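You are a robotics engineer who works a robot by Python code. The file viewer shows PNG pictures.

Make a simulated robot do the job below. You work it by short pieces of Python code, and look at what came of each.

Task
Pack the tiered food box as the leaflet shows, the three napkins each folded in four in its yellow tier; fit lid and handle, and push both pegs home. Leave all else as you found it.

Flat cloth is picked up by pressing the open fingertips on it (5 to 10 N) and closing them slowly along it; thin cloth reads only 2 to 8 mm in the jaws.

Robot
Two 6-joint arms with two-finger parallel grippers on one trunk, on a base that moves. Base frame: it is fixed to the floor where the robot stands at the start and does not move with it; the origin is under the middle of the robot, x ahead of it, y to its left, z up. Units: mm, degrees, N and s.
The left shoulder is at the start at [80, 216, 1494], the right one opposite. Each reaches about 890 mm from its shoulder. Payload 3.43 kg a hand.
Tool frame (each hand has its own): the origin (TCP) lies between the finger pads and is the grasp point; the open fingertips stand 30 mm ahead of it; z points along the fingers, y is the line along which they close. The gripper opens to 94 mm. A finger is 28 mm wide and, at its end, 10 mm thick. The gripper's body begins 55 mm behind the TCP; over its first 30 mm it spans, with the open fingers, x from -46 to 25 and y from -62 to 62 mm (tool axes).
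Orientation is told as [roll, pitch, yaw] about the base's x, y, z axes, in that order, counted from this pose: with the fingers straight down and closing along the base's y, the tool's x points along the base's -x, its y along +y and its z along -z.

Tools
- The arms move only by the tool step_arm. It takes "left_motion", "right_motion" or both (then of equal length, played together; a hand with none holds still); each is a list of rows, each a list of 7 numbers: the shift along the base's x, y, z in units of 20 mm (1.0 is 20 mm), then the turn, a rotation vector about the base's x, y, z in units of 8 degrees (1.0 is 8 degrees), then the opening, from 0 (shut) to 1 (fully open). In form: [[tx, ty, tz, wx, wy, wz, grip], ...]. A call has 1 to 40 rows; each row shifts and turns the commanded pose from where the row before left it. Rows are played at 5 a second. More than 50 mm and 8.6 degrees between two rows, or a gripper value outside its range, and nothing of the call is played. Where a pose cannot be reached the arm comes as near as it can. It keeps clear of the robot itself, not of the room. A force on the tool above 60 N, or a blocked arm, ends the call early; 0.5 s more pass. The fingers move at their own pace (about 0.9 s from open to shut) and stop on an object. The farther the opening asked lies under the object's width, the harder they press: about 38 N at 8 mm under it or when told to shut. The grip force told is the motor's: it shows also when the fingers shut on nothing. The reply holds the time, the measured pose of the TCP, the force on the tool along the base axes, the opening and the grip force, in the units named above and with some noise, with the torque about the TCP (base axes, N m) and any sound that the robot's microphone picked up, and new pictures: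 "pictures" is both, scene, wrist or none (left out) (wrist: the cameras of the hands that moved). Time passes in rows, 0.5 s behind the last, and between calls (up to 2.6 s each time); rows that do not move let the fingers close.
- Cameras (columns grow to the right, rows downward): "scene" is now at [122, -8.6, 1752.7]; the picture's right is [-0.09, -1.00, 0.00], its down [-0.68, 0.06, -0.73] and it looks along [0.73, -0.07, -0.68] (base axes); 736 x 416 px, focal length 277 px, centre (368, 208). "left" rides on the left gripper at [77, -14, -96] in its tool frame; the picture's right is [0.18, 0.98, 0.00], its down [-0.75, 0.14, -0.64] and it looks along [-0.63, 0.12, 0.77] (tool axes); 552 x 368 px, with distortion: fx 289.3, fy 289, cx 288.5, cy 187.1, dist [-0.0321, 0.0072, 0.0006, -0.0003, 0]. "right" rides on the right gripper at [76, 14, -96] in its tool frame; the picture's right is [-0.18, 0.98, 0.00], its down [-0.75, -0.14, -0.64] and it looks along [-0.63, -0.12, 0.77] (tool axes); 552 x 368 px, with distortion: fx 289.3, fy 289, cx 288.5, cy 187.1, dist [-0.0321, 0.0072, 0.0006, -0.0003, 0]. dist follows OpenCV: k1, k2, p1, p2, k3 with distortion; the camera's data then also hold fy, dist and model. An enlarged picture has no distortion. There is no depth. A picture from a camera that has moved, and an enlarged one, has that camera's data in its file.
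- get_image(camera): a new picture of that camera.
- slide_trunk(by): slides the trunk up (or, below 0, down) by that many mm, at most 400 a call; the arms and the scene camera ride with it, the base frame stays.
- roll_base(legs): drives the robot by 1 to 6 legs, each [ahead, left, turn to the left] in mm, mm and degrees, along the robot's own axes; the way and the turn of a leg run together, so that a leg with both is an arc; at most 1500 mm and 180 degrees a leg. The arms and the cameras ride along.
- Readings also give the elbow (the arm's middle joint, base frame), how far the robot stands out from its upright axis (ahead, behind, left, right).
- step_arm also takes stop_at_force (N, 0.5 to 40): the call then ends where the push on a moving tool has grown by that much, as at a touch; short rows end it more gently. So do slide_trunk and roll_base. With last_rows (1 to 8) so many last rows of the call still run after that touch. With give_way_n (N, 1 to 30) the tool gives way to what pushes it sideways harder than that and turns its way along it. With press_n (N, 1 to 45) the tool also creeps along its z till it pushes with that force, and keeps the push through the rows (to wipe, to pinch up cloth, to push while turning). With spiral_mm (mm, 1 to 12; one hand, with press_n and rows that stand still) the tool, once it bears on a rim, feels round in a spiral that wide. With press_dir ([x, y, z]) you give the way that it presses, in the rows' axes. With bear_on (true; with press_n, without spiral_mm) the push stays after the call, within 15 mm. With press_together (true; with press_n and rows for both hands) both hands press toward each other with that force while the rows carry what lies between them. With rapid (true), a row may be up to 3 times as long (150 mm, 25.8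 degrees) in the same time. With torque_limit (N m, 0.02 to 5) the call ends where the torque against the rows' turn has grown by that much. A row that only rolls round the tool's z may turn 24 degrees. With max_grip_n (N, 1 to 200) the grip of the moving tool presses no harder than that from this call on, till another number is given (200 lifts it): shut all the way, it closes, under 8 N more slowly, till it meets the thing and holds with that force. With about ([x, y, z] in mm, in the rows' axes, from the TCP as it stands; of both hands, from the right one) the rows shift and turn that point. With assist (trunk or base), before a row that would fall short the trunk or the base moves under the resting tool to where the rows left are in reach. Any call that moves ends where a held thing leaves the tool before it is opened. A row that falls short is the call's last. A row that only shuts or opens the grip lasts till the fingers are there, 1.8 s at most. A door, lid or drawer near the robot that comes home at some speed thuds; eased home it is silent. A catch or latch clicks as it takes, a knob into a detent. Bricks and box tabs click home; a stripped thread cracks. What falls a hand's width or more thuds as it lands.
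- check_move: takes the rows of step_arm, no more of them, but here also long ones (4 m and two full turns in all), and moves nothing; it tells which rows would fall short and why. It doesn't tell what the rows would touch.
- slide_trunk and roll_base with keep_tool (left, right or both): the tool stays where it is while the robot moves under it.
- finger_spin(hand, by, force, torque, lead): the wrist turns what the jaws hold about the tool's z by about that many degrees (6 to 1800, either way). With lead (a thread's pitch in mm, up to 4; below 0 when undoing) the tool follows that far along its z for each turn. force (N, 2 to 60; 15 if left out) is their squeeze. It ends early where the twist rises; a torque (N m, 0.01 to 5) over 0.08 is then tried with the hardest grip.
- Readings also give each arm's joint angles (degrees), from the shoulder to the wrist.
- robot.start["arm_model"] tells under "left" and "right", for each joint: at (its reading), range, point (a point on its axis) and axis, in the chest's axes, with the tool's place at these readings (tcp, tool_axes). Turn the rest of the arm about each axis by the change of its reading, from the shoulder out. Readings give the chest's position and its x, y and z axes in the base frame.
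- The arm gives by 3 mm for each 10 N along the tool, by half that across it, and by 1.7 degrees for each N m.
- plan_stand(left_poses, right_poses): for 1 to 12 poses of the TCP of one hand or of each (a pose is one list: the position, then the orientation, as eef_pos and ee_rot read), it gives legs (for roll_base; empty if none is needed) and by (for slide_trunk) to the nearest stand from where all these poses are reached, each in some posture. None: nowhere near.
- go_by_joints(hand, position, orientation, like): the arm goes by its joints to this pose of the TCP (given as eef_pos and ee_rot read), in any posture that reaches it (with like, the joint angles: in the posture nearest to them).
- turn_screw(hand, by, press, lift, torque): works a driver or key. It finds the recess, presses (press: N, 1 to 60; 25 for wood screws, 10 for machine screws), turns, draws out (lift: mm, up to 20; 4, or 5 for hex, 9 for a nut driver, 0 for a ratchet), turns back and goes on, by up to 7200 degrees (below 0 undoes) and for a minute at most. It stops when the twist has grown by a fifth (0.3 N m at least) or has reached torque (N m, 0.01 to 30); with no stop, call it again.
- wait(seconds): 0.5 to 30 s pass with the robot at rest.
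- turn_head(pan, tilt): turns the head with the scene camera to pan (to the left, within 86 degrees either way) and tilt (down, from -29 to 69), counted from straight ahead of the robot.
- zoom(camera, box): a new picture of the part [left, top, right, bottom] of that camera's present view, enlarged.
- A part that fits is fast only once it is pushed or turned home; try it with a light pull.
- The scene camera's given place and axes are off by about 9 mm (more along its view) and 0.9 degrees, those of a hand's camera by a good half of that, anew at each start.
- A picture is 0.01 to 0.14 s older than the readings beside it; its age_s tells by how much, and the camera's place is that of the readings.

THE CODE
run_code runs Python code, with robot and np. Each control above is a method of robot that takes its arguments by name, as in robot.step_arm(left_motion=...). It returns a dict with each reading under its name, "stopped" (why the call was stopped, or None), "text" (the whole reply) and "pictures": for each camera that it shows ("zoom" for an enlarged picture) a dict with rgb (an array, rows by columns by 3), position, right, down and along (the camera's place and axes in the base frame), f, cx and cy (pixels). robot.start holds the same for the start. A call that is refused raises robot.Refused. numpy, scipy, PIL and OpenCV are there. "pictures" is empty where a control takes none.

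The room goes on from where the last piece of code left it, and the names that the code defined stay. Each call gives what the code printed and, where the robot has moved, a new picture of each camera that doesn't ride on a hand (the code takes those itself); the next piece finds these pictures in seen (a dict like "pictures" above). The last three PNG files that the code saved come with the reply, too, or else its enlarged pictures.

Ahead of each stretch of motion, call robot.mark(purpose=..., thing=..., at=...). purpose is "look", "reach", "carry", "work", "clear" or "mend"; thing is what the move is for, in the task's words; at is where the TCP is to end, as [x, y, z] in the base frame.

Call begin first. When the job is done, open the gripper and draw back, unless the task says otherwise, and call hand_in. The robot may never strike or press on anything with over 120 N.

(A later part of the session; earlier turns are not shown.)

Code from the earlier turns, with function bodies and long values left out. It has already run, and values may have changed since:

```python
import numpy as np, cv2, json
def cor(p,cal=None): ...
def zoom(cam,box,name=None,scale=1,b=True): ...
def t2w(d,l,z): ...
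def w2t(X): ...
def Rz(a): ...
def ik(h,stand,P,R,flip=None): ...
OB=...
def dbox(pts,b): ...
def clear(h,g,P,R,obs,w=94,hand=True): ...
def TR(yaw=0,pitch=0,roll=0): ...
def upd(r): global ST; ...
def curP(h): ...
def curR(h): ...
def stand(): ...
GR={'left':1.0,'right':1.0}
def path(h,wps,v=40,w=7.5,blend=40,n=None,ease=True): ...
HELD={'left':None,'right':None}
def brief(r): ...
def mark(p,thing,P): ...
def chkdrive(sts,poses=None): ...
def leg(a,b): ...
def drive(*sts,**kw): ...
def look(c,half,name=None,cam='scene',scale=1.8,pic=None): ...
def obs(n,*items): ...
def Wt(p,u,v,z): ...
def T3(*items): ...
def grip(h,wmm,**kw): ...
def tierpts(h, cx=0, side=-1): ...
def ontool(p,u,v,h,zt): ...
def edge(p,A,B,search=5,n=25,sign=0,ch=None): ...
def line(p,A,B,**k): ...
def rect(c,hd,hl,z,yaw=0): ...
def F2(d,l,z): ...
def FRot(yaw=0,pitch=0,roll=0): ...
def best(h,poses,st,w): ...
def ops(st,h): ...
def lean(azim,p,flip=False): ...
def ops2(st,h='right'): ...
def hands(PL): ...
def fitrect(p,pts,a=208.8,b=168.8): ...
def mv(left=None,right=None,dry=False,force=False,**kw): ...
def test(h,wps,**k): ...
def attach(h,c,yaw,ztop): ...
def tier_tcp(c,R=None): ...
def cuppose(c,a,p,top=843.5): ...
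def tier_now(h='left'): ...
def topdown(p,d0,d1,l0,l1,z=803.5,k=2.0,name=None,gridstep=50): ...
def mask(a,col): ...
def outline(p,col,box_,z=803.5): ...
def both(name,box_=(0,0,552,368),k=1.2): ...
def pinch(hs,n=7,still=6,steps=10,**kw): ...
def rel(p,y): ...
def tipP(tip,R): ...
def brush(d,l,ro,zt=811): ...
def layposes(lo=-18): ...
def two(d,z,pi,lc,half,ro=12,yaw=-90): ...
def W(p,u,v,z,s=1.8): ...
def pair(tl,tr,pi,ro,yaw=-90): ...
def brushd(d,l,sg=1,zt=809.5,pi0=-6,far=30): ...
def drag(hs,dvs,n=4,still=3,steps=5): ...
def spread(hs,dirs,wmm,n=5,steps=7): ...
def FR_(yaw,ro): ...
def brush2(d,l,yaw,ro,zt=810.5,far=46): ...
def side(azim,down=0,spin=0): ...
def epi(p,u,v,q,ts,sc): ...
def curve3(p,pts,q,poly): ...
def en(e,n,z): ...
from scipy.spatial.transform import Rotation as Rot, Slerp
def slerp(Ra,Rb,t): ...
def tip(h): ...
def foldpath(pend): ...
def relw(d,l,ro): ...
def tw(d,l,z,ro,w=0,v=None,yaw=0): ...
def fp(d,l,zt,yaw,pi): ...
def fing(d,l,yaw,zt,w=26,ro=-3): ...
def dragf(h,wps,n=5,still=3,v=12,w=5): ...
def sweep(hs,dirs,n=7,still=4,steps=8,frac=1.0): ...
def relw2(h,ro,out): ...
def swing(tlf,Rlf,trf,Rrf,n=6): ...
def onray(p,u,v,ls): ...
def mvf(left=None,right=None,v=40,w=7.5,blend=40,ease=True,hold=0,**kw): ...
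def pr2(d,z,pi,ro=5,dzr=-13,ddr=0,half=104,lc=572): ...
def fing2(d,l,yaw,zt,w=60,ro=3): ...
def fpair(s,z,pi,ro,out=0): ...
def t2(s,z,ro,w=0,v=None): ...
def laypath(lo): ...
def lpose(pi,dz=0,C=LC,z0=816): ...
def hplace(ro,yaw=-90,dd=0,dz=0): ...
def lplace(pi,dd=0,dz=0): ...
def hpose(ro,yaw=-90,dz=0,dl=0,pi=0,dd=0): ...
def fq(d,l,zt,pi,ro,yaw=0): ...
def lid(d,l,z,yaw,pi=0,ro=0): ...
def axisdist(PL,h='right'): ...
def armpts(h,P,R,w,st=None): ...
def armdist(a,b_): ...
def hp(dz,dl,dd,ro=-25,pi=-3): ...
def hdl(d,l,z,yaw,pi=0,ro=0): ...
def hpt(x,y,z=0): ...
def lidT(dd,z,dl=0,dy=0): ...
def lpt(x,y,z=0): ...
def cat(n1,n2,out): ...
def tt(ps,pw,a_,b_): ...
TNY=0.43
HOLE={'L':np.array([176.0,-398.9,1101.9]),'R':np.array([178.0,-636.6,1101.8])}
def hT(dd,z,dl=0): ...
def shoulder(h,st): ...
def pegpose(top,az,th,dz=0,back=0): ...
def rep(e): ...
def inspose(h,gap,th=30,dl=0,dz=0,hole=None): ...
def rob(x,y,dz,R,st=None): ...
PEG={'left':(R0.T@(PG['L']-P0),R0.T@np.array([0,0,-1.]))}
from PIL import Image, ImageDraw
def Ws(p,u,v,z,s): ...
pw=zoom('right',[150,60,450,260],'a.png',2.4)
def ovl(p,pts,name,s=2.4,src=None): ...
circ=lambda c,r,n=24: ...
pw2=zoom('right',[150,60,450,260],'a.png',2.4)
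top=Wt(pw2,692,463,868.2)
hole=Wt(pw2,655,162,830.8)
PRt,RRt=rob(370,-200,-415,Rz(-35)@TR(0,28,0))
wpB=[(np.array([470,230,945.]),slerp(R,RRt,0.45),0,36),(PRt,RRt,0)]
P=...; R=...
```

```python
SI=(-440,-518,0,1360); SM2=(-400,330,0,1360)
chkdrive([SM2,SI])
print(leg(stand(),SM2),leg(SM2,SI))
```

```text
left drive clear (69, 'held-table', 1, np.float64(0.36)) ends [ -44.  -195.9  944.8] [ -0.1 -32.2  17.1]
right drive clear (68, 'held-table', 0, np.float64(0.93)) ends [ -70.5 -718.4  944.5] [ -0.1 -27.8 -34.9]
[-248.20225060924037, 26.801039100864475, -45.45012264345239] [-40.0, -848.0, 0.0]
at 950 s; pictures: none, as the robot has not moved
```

```python
mark('carry','pegs',inspose('left',110)[0])
r=drive(SM2,SI)
print(stand(),r['stopped'])
pz=look((186,-518,1070),190,'a.png')
pl=zoom('left',[126,30,426,230],'b.png',2.4)
```

```text
t958 
 l P[ -37.9 -201.   944.9] rot[ -0.1 -32.2  17.9] F[-0.1  0.1 -0.9] T[-0.06, -0.06, -0.3] w16.3 g38
 r P[ -56.2 -723.3  945.4] rot[  0.  -28.2 -34.2] F[-0.4 -1.4  0.3] T[0.21, -0.13, 0.25] w16.3 g38
 stand [-429.1 -528.6    0.9 1360.3] ['stops so far: 1']
(np.float64(-429.12055107113724), np.float64(-528.6498145131654), np.float64(0.8570844772225428), np.float64(1360.3)) None
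at 958 s; pictures: scene, a.png, b.png
```

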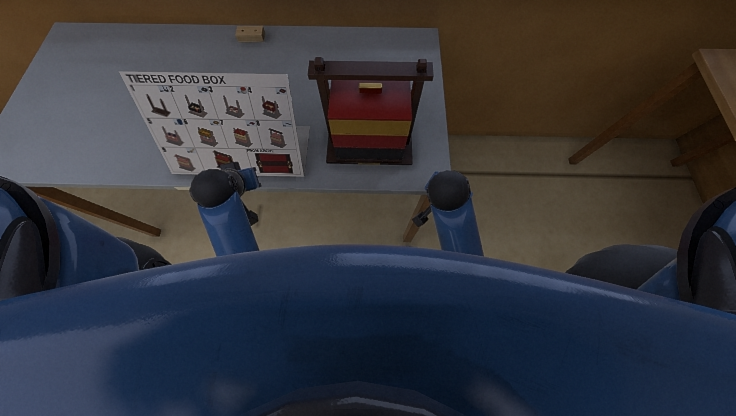

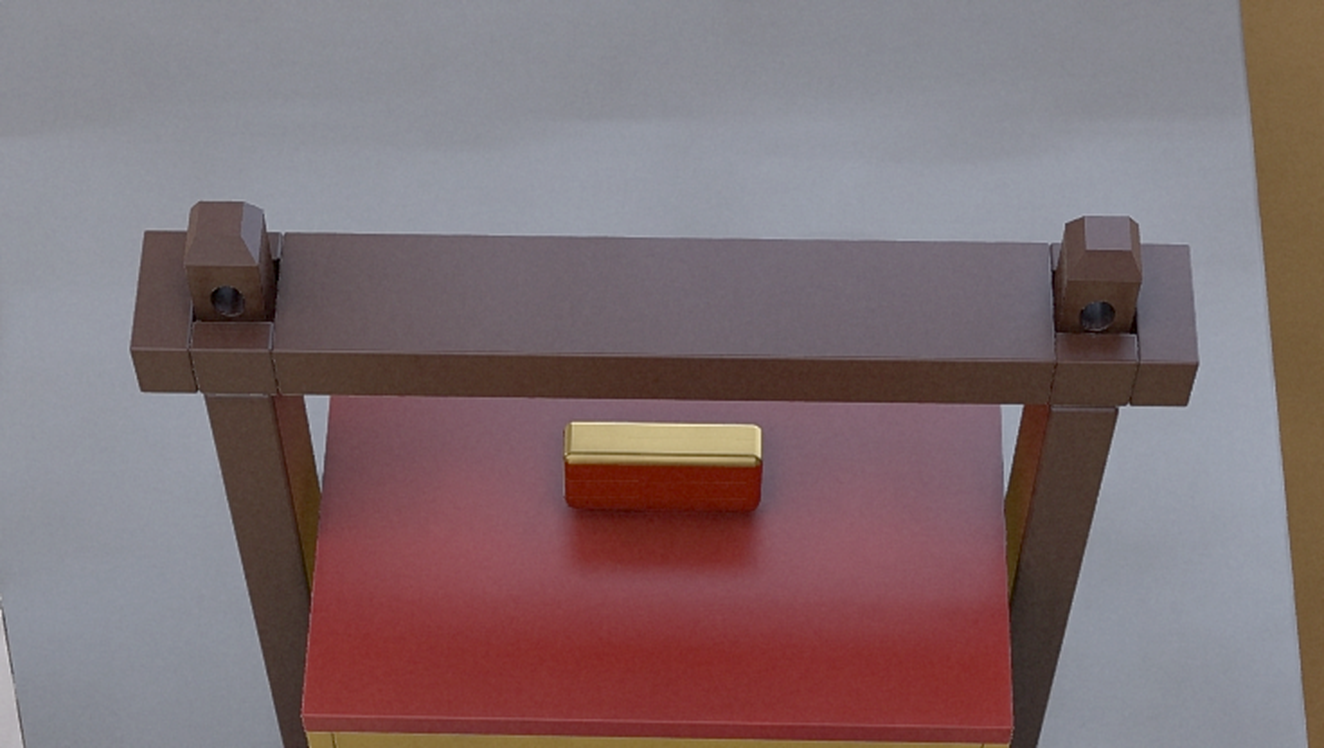

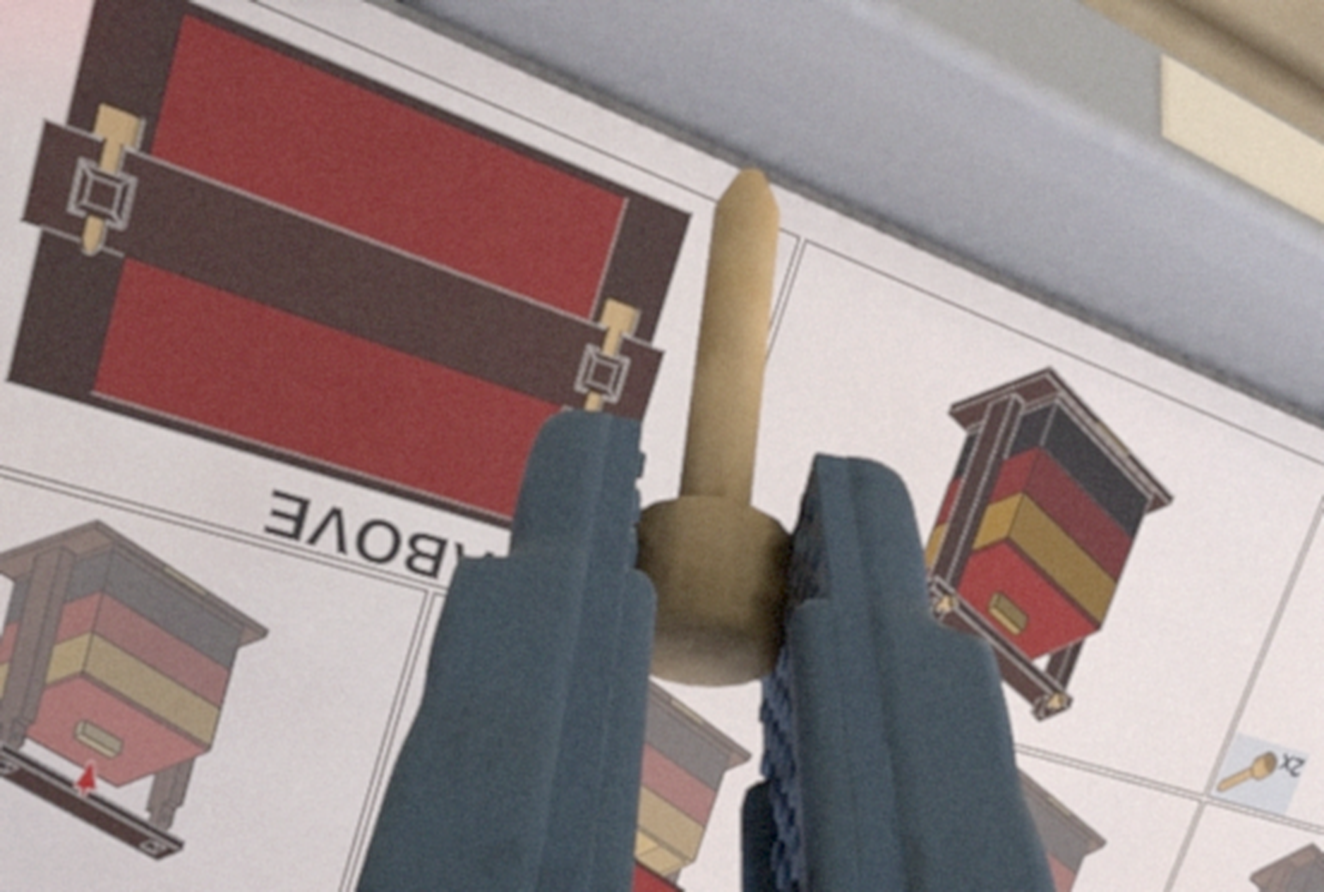

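```python
print(Wt(pz,227,301,1101.9),Wt(pz,1097,317,1101.8),HOLE)
WP={}
for h in('left','right'):
    P0,R0=curP(h),curR(h); P1,R1=inspose(h,95)
    mid=P0+(P1-P0)*np.array([0.35,0.55,0.8])
    WP[h]=[(mid,slerp(R0,R1,0.65),0),(P1,R1,0)]
    print(h,P0,mid,P1,np.degrees(np.linalg.norm(Rot.from_matrix(R1@R0.T).as_rotvec())))
mv(left=WP['left'],right=WP['right'],dry=True)
```

```text
[ 175.9 -398.9 1101.9] [ 177.3 -636.3 1101.8] {'L': array([ 176. , -398.9, 1101.9]), 'R': array([ 178. , -636.6, 1101.8])}
left [ -37.9 -201.   944.9] [  -3.  -304.3 1070.5] [  61.9 -388.8 1101.9] 129.18963317500442
right [ -56.2 -723.3  945.4] [ -14.1 -682.1 1070.5] [  64.  -648.5 1101.8] 142.82832446011813
left rows 21 clear (30, 'held-handle', 21) margin 4 D 351 qend [5.0, -16.0, 0.0, 131.0, 59.0, -42.0, -141.0]
right rows 21 clear (28, 'held-handle', 21) margin 6 D 348 qend [3.0, -17.0, 0.0, 132.0, 57.0, -40.0, -140.0]
every row is in reach
at 958 s; pictures: scene
```

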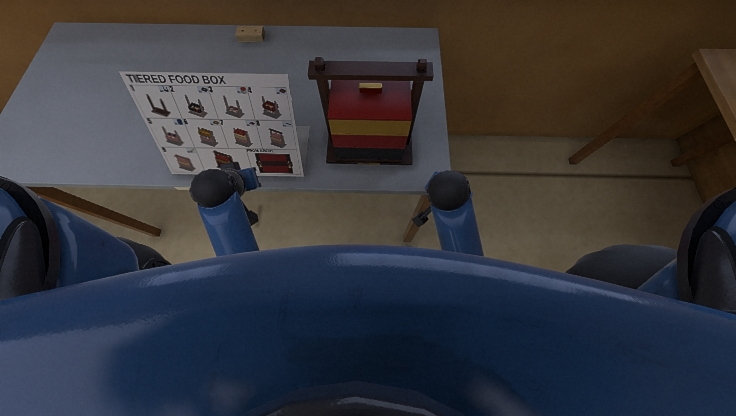

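```python
for fr in ([0.35,0.55,0.8],[0.6,0.55,0.75],[0.7,0.5,0.7]):
    for h in('left','right'):
        P0,R0=curP(h),curR(h); P1,R1=inspose(h,95)
        mid=P0+(P1-P0)*np.array(fr)
        wp_=[(mid,slerp(R0,R1,0.6),0),(P1,R1,0)]
        pts=path(h,wp_)
        qs=[];cs=[]
        for pt in pts:
            so=[x for x in ik(h,stand(),pt[0],pt[1]) if x[0][5]<0]
            q,m,g=max(so,key=lambda x:x[1]); qs.append(np.round(q).astype(int).tolist()+[round(m)])
            c=clear(h,g,pt[0],pt[1],OB,16)[0]; c2=min(dbox(HELD[h]@pt[1].T+pt[0],bx).min() for bx in OB.values()); cs.append(round(min(c,c2)))
        print(fr,h,'minm',min(x[-1] for x in qs),cs)
        if fr[0]==0.6: print(qs[::3])
```

```text
[0.35, 0.55, 0.8] left minm 3 [73, 77, 87, 89, 90, 90, 91, 91, 93, 94, 95, 95, 93, 89, 85, 67, 51, 41, 33, 30]
[0.35, 0.55, 0.8] right minm 5 [84, 86, 92, 100, 111, 123, 137, 136, 133, 131, 124, 115, 104, 93, 82, 73, 65, 60, 50, 39, 32, 28]
[0.6, 0.55, 0.75] left minm 6 [73, 77, 85, 84, 82, 80, 78, 76, 75, 74, 74, 73, 72, 70, 70, 57, 44, 36, 32, 30]
[[19, -18, 0, 135, 1, -86, -2, 12], [13, -22, 0, 139, -3, -75, -9, 8], [5, -26, 0, 141, -7, -60, -20, 6], [2, -27, 0, 141, -4, -45, -37, 6], [2, -27, 0, 139, 12, -34, -67, 8], [4, -23, 0, 135, 39, -33, -107, 12], [5, -17, 0, 132, 58, -41, -138, 15]]
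[0.6, 0.55, 0.75] right minm 9 [84, 85, 90, 97, 108, 120, 127, 121, 116, 111, 106, 101, 91, 82, 73, 66, 60, 49, 41, 35, 30, 28]
[[-19, -17, 0, 137, -23, -101, 46, 10], [-25, -18, 0, 138, -33, -95, 38, 9], [-31, -21, 0, 138, -43, -84, 26, 9], [-32, -24, 0, 138, -48, -69, 13, 9], [-26, -26, 0, 138, -46, -49, -4, 9], [-16, -26, 0, 137, -24, -28, -40, 10], [-4, -23, 0, 134, 35, -27, -110, 13], [3, -17, 0, 132, 57, -40, -140, 15]]
[0.7, 0.5, 0.7] left minm 8 [73, 76, 84, 81, 78, 74, 71, 69, 66, 65, 63, 62, 61, 61, 62, 57, 42, 34, 31, 30]
[0.7, 0.5, 0.7] right minm 10 [84, 85, 88, 95, 105, 117, 123, 117, 110, 104, 98, 93, 88, 80, 72, 65, 56, 45, 37, 33, 29, 28]
at 958 s; pictures: none, as the robot has not moved
```

```python
for h in('left','right'):
    P0,R0=curP(h),curR(h); P1,R1=inspose(h,95)
    WP[h]=[(P0+(P1-P0)*np.array([0.6,0.55,0.75]),slerp(R0,R1,0.6),0),(P1,R1,0)]
mark('carry','pegs',inspose('left',95)[0])
r=mv(left=WP['left'],right=WP['right'],w=6.5)
sl=look((130,-399,1100),75,'a.png')
sr=look((130,-637,1100),75,'b.png')
wl=zoom('left',[126,0,426,200],'c.png',2.4)
wr=zoom('right',[126,0,426,200],None,2.4)
```

```text
left rows 24 clear (30, 'held-handle', 24) margin 6 D 351 qend [5.0, -16.0, 0.0, 131.0, 59.0, -42.0, -141.0]
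right rows 24 clear (28, 'held-handle', 24) margin 9 D 348 qend [3.0, -17.0, 0.0, 132.0, 57.0, -40.0, -140.0]
t963 
 l P[  62.3 -389.1 1101.7] rot[  90.2    0.1 -119.5] F[-2.4 -2.1 -0.7] T[-0.3, -0.55, 0.26] w16.3 g38
 r P[  64.4 -648.6 1101.5] rot[-90.2   0.1 120.5] F[-3.6  1.4 -1.4] T[-0.23, -0.2, -0.1] w16.3 g38
 stand [-428.9 -529.6    0.9 1360.3] ["left joints allow a turn about the tool's z of: [30.0, -310.0]", "right joints allow a turn about the tool's z of: [310.0, -30.0]", 'stops so far: 1']
at 963 s; pictures: scene, a.png, b.png, c.png
```

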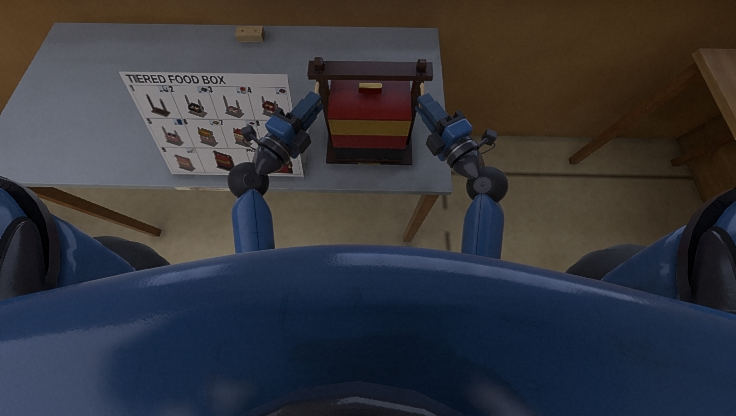

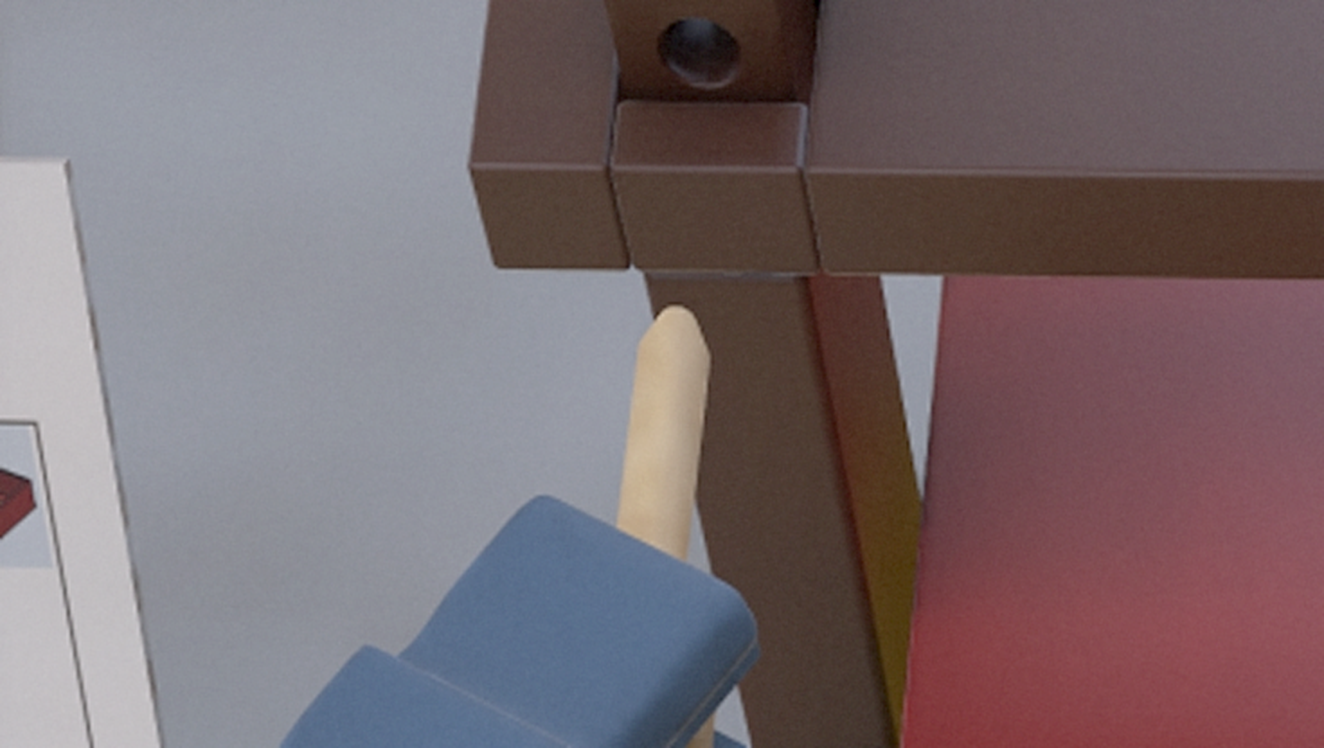

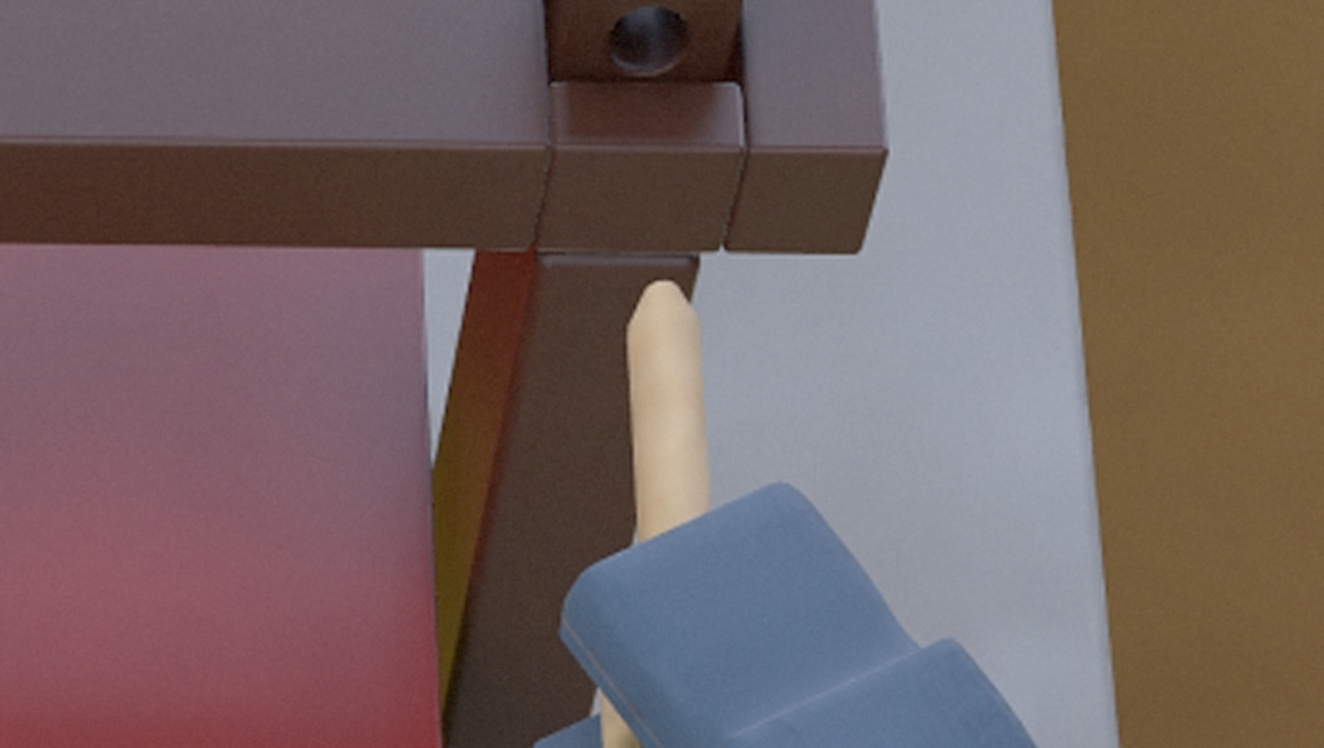

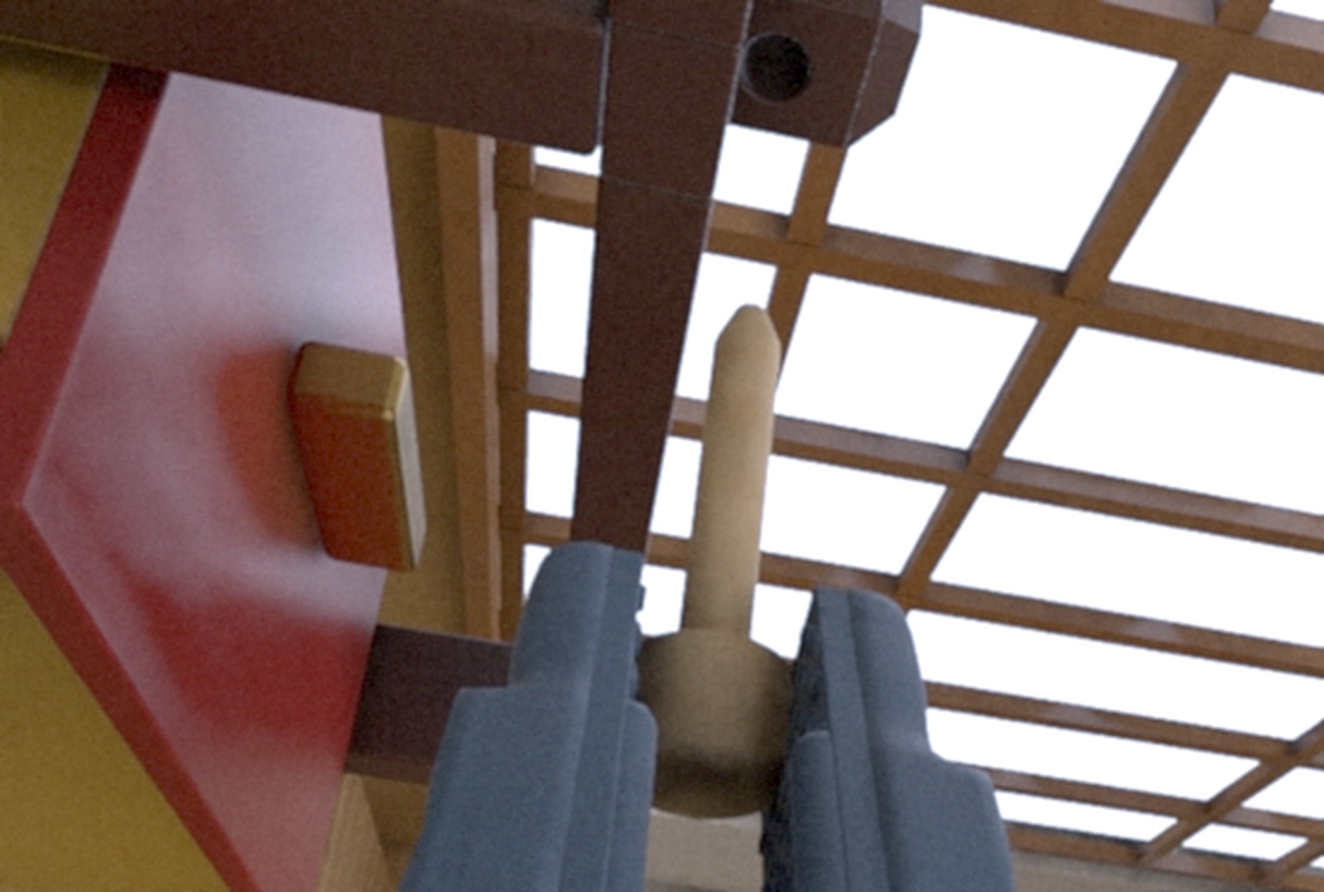

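```python
Image.fromarray(wr['rgb'].astype(np.uint8)).resize((1325,892),Image.LANCZOS).save('a.png') if False else None
wr=zoom('right',[126,0,426,200],'a.png',2.4)
print('L hole',T3((sl,699,52),(wl,776,68)))
print('L tip',T3((sl,676,312),(wl,751,310)))
print('L shaft', Wt(sl,653,535,1101.7), Wt(sl,673,357,1101.7))
print('R shaft', Wt(sr,672,520,1101.5), Wt(sr,663,330,1101.5))
```

```text
L hole (array([ 176.9, -398.6, 1101.6]), [0.6, 0.6])
L tip (array([ 137.5, -399.9, 1102. ]), [0.3, 0.3])
L shaft [ 105.6 -400.5 1101.7] [ 131.  -400.3 1101.7]
R shaft [ 107.9 -636.9 1101.5] [ 135.  -636.9 1101.5]
at 963 s; pictures: a.png
```

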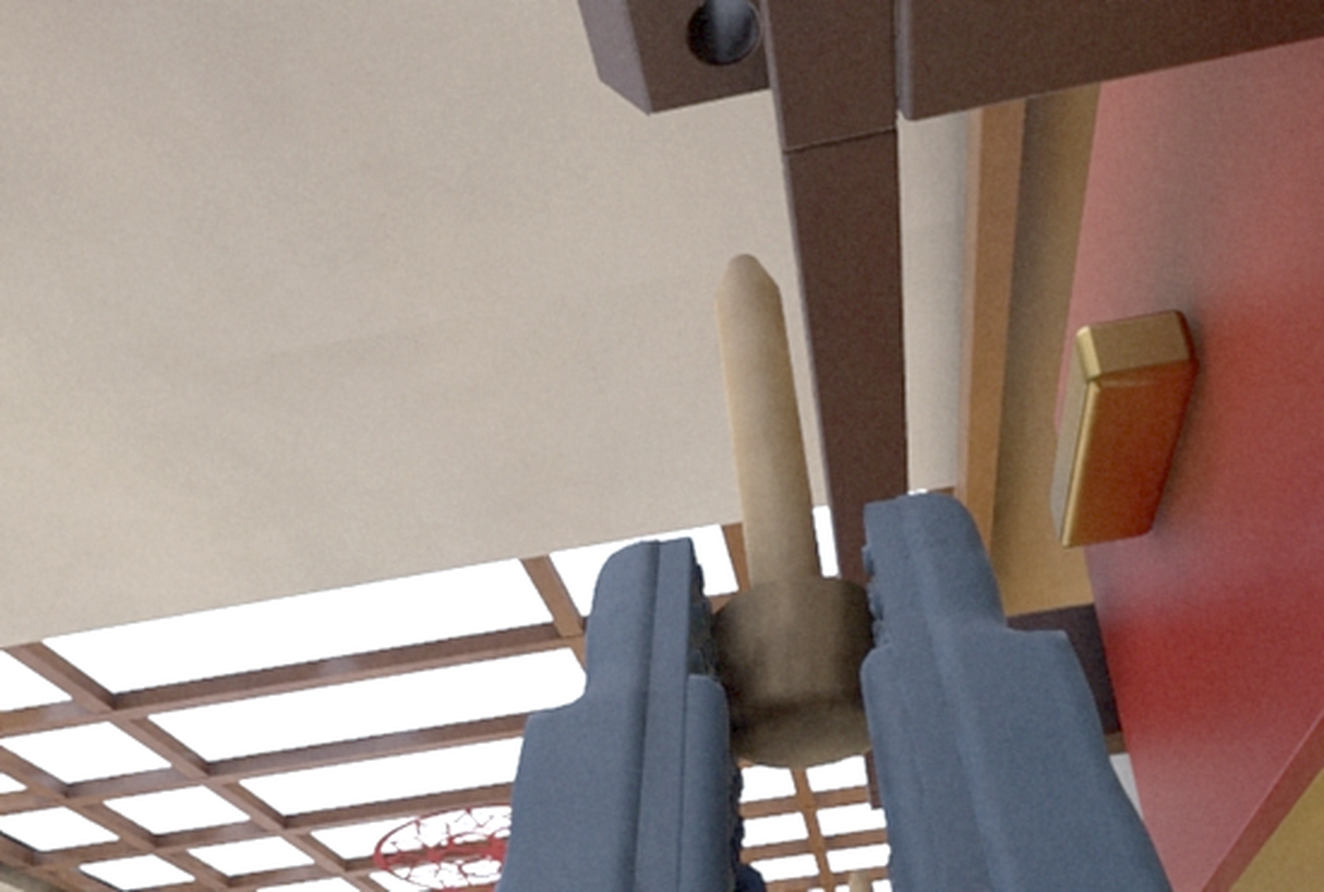

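```python
HR=T3((sr,648,40),(wr,724,32)); TRp=T3((sr,664,287),(wr,744,260))
print('R hole',HR,'R tip',TRp)
# peg pitch: from wrist pictures, intersect rays with the vertical plane through the peg
def onplane(p,u,v,n,c,s=2.4):
    a=w2t(W(p,u,v,1000,s)); o=w2t(cor(p)['position']); dv=a-o; t=((np.array(c)-o)@n)/(dv@n); return o+dv*t
n=np.array([0,1.,0])
print('L', onplane(wl,747,355,n,[0,-400,0]), onplane(wl,716,625,n,[0,-400.4,0]))
print('R', onplane(wr,748,292,n,[0,-636.9,0]), onplane(wr,784,570,n,[0,-636.9,0]))
```

```text
R hole (array([ 177.2, -636.5, 1102. ]), [0.2, 0.2]) R tip (array([ 139.4, -636.7, 1103.1]), [0.3, 0.3])
L [ 130.9 -400.  1102.3] [  93.8 -400.4 1102.1]
R [ 134.1 -636.9 1102.9] [  96.1 -636.9 1102.8]
at 963 s; pictures: none, as the robot has not moved
```

```python
ax=Rz(TNY)@np.array([1.,0,0])
PL0,RL0=curP('left'),curR('left'); PR0,RR0=curP('right'),curR('right')
PL0=PL0+[0,1.0,-0.4]; PR0=PR0+[0,-0.1,-1.0]
def atd(P0,d): return P0+ax*(d-P0[0])/ax[0]
mark('work','peg',atd(PL0,136.4))
r=mv(left=[(atd(PL0,92),RL0,0,6),(atd(PL0,128),RL0,0,2.5)],blend=1,stop_at_force=6,skip=('tenL','handle','postL'))
sl=look((170,-399,1100),60,'a.png')
wl=zoom('left',[126,0,426,200],'b.png',2.4)
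```

```text
left rows 21 clear (44, 'black', 13) margin 16 D 399 qend [4.0, -6.0, 0.0, 121.0, 58.0, -42.0, -140.0]
t968 
 l P[ 128.1 -388.4 1101.6] rot[  90.1    0.1 -119.4] F[-1.1 -1.5 -1.3] T[-0.23, -0.53, 0.18] w16.3 g38
 r P[  64.3 -648.7 1101.7] rot[-90.2  -0.  120.4] F[-3.6  1.4 -1.3] T[-0.24, -0.2, -0.09] w16.3 g38
 stand [-429.  -529.6    0.9 1360.3] ["left joints allow a turn about the tool's z of: [30.0, -310.0]", 'stops so far: 1']
at 968 s; pictures: scene, a.png, b.png
```

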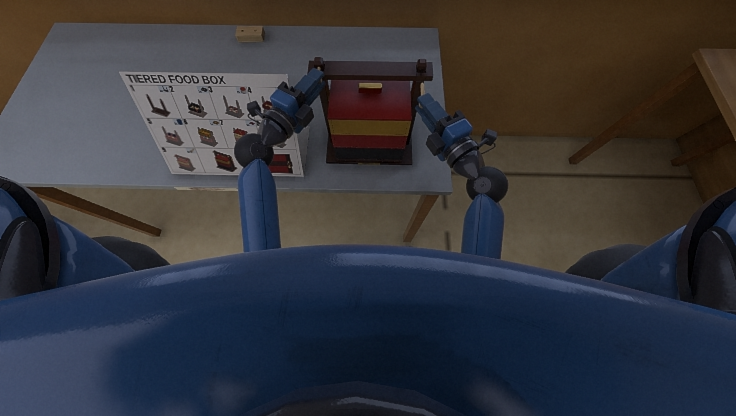

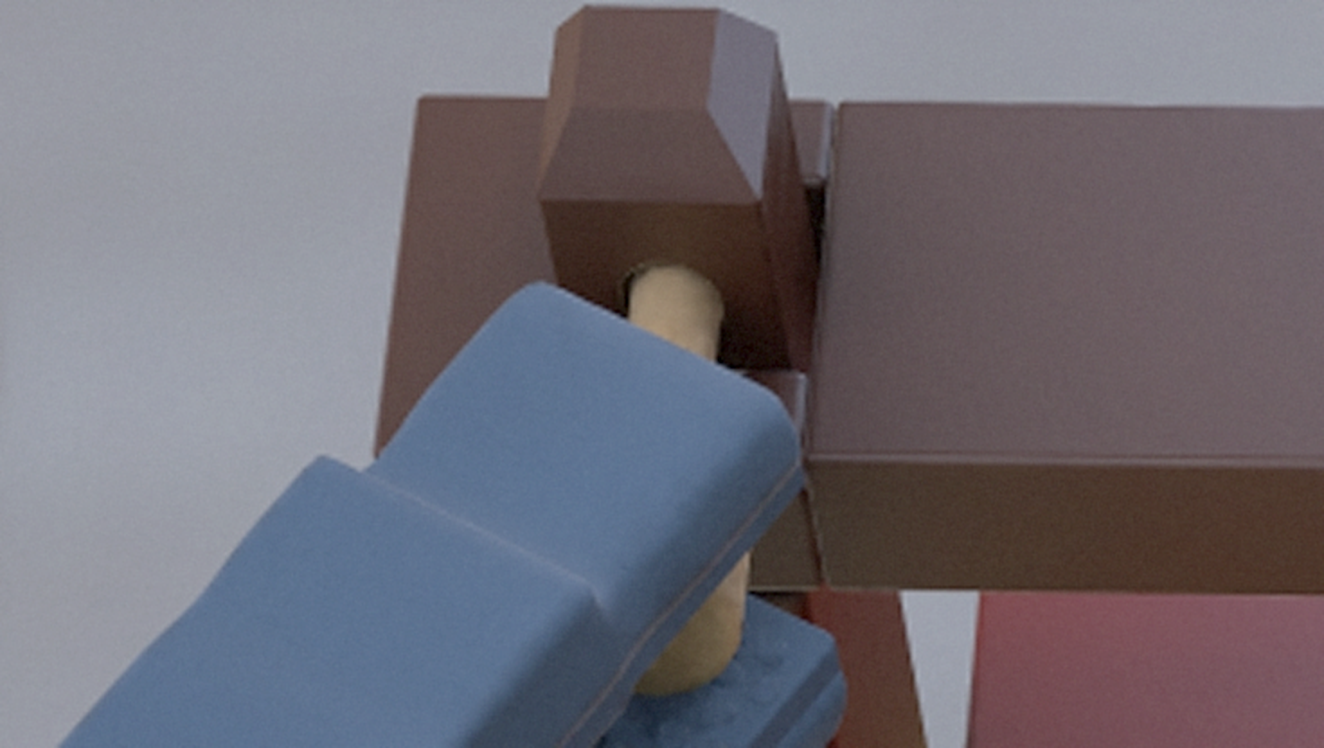

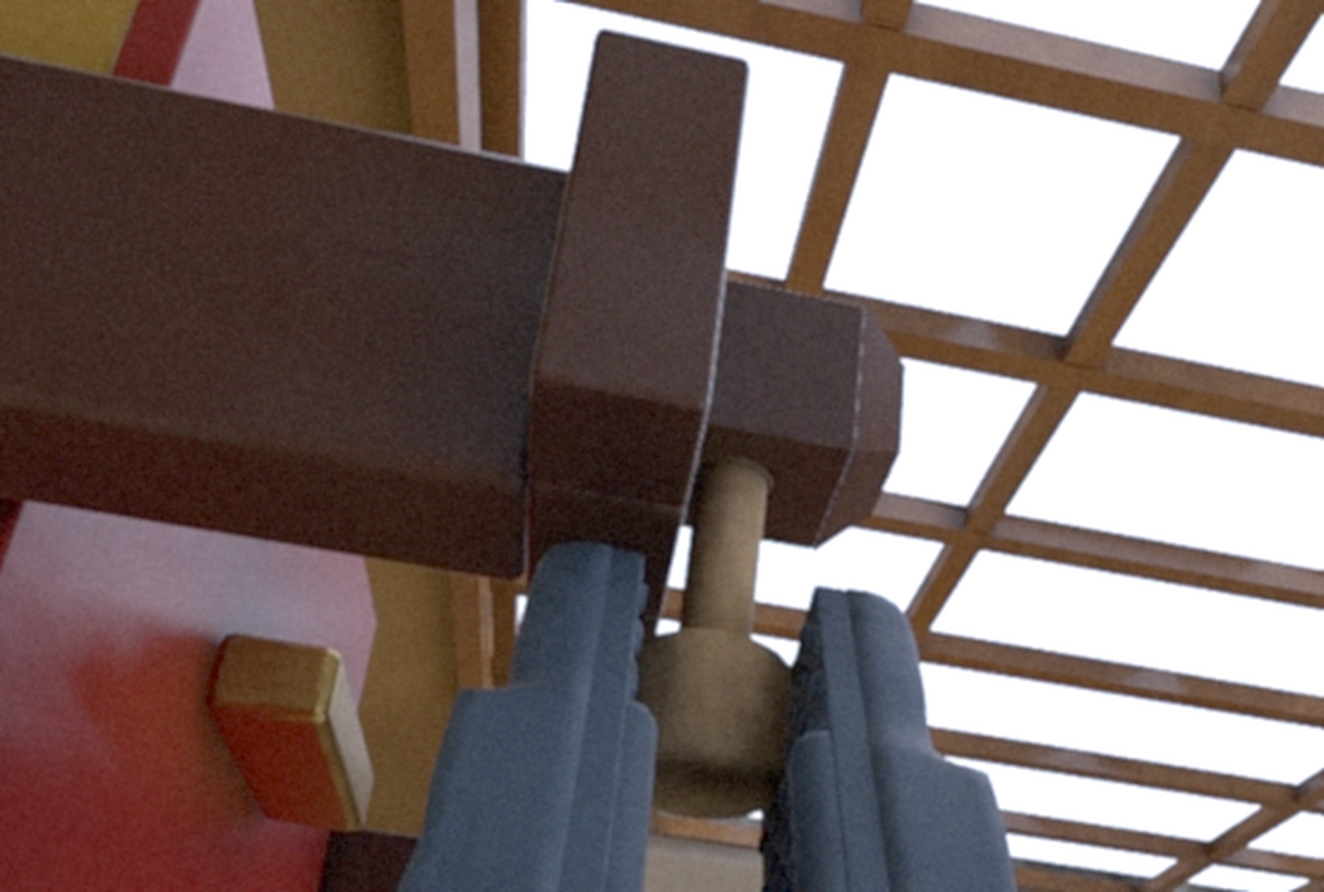

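```python
mark('work','second peg',atd(PR0,138))
r=mv(right=[(atd(PR0,93),RR0,0,6),(atd(PR0,129.3),RR0,0,2.5)],blend=1,stop_at_force=6,skip=('tenR','handle','postR'))
sr=look((170,-637,1100),60,'a.png')
wr=zoom('right',[126,0,426,200],'b.png',2.4)
```

```text
right rows 21 clear (44, 'black', 10) margin 15 D 396 qend [2.0, -6.0, 0.0, 122.0, 56.0, -40.0, -138.0]
t973 
 l P[ 128.  -388.4 1101.5] rot[  90.1    0.1 -119.4] F[-1.1 -1.4 -1.2] T[-0.23, -0.52, 0.16] w16.3 g38
 r P[ 129.5 -649.  1100.4] rot[-90.2   0.  120.5] F[-6.  -0.1 -3.6] T[-0.24, -0.47, -0.15] w16.3 g38
 stand [-428.9 -529.6    0.9 1360.3] ["right joints allow a turn about the tool's z of: [310.0, -30.0]", 'stops so far: 1']
at 973 s; pictures: scene, a.png, b.png
```

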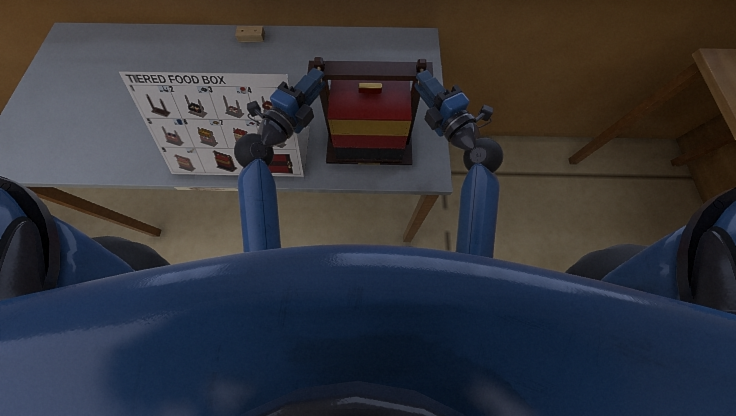

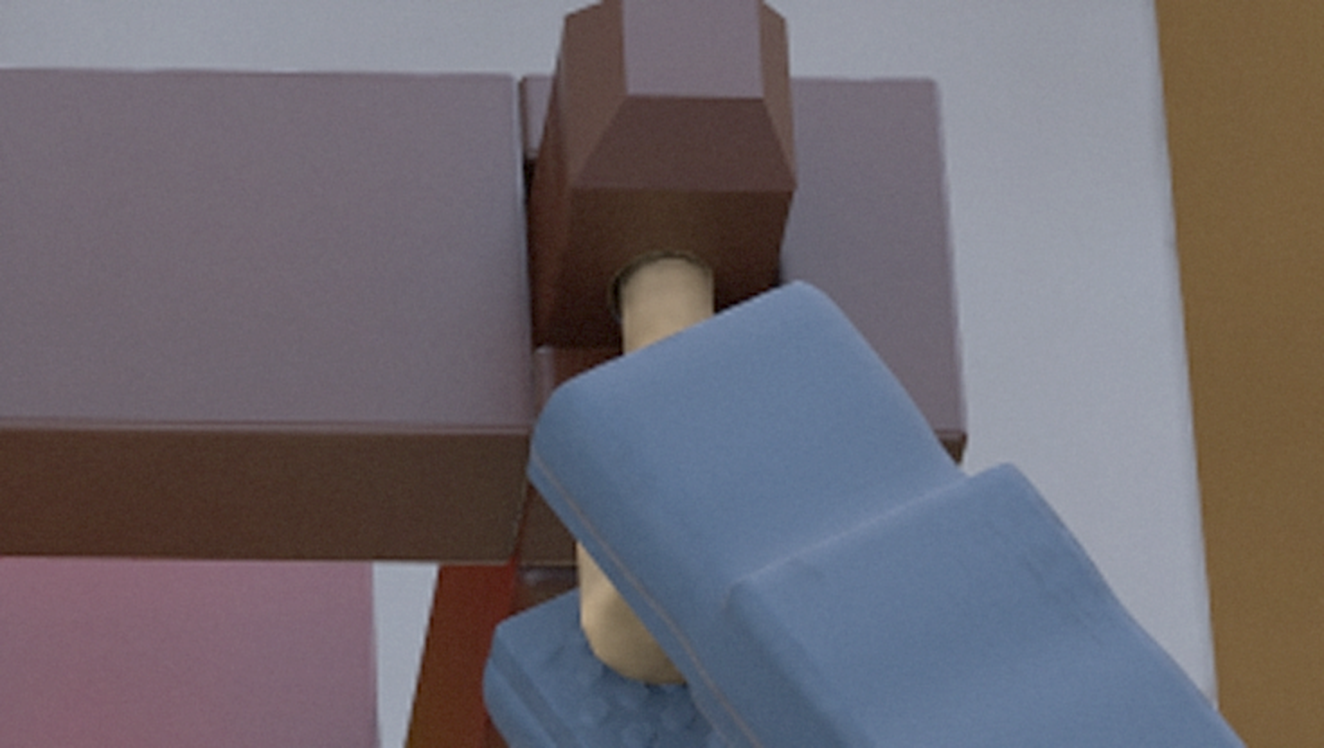

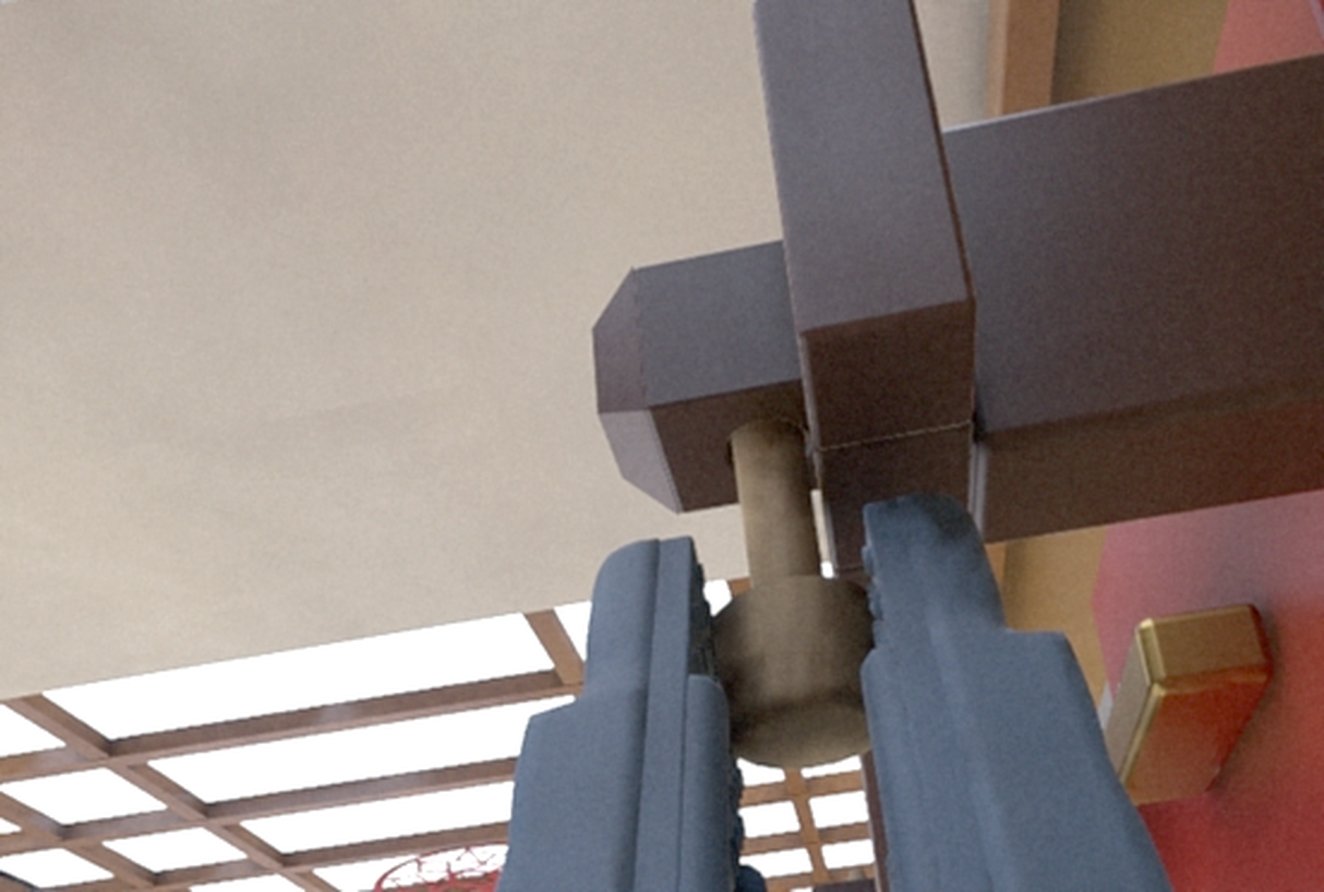

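```python
def rowt(dv,wmm): 
    dw=t2w(*(np.array([0,0,0.])+dv))-t2w(0,0,0); return list(dw/20)+[0,0,0,wmm/94]
Z=np.zeros(3)
mark('work','pegs',atd(PL0,119.5))
m=[rowt(Z,23),rowt(-ax*4.25,23),rowt(-ax*4.25,23),rowt(Z,23),rowt(Z,0)]
r=upd(robot.step_arm(left_motion=m,right_motion=m)); GR['left']=GR['right']=0; brief(r)
wl=zoom('left',[176,60,386,200],'a.png',2.4)
wr=zoom('right',[196,50,406,190],'b.png',2.4)
sz=look((170,-518,1100),170,'c.png')
```

```text
t975 
 l P[ 119.1 -388.5 1101.7] rot[  90.2    0.1 -119.4] F[-1.8 -0.6 -0.9] T[-0.28, -0.6, 0.02] w16.3 g38
 r P[ 120.5 -649.1 1101.1] rot[-90.3   0.1 120.4] F[-2.8  0.3 -1.8] T[-0.04, -0.37, -0.04] w16.3 g38
 stand [-429.2 -529.6    0.9 1360.3] ["left joints allow a turn about the tool's z of: [30.0, -310.0]", "right joints allow a turn about the tool's z of: [310.0, -30.0]", 'stops so far: 1']
at 975 s; pictures: scene, a.png, b.png, c.png
```

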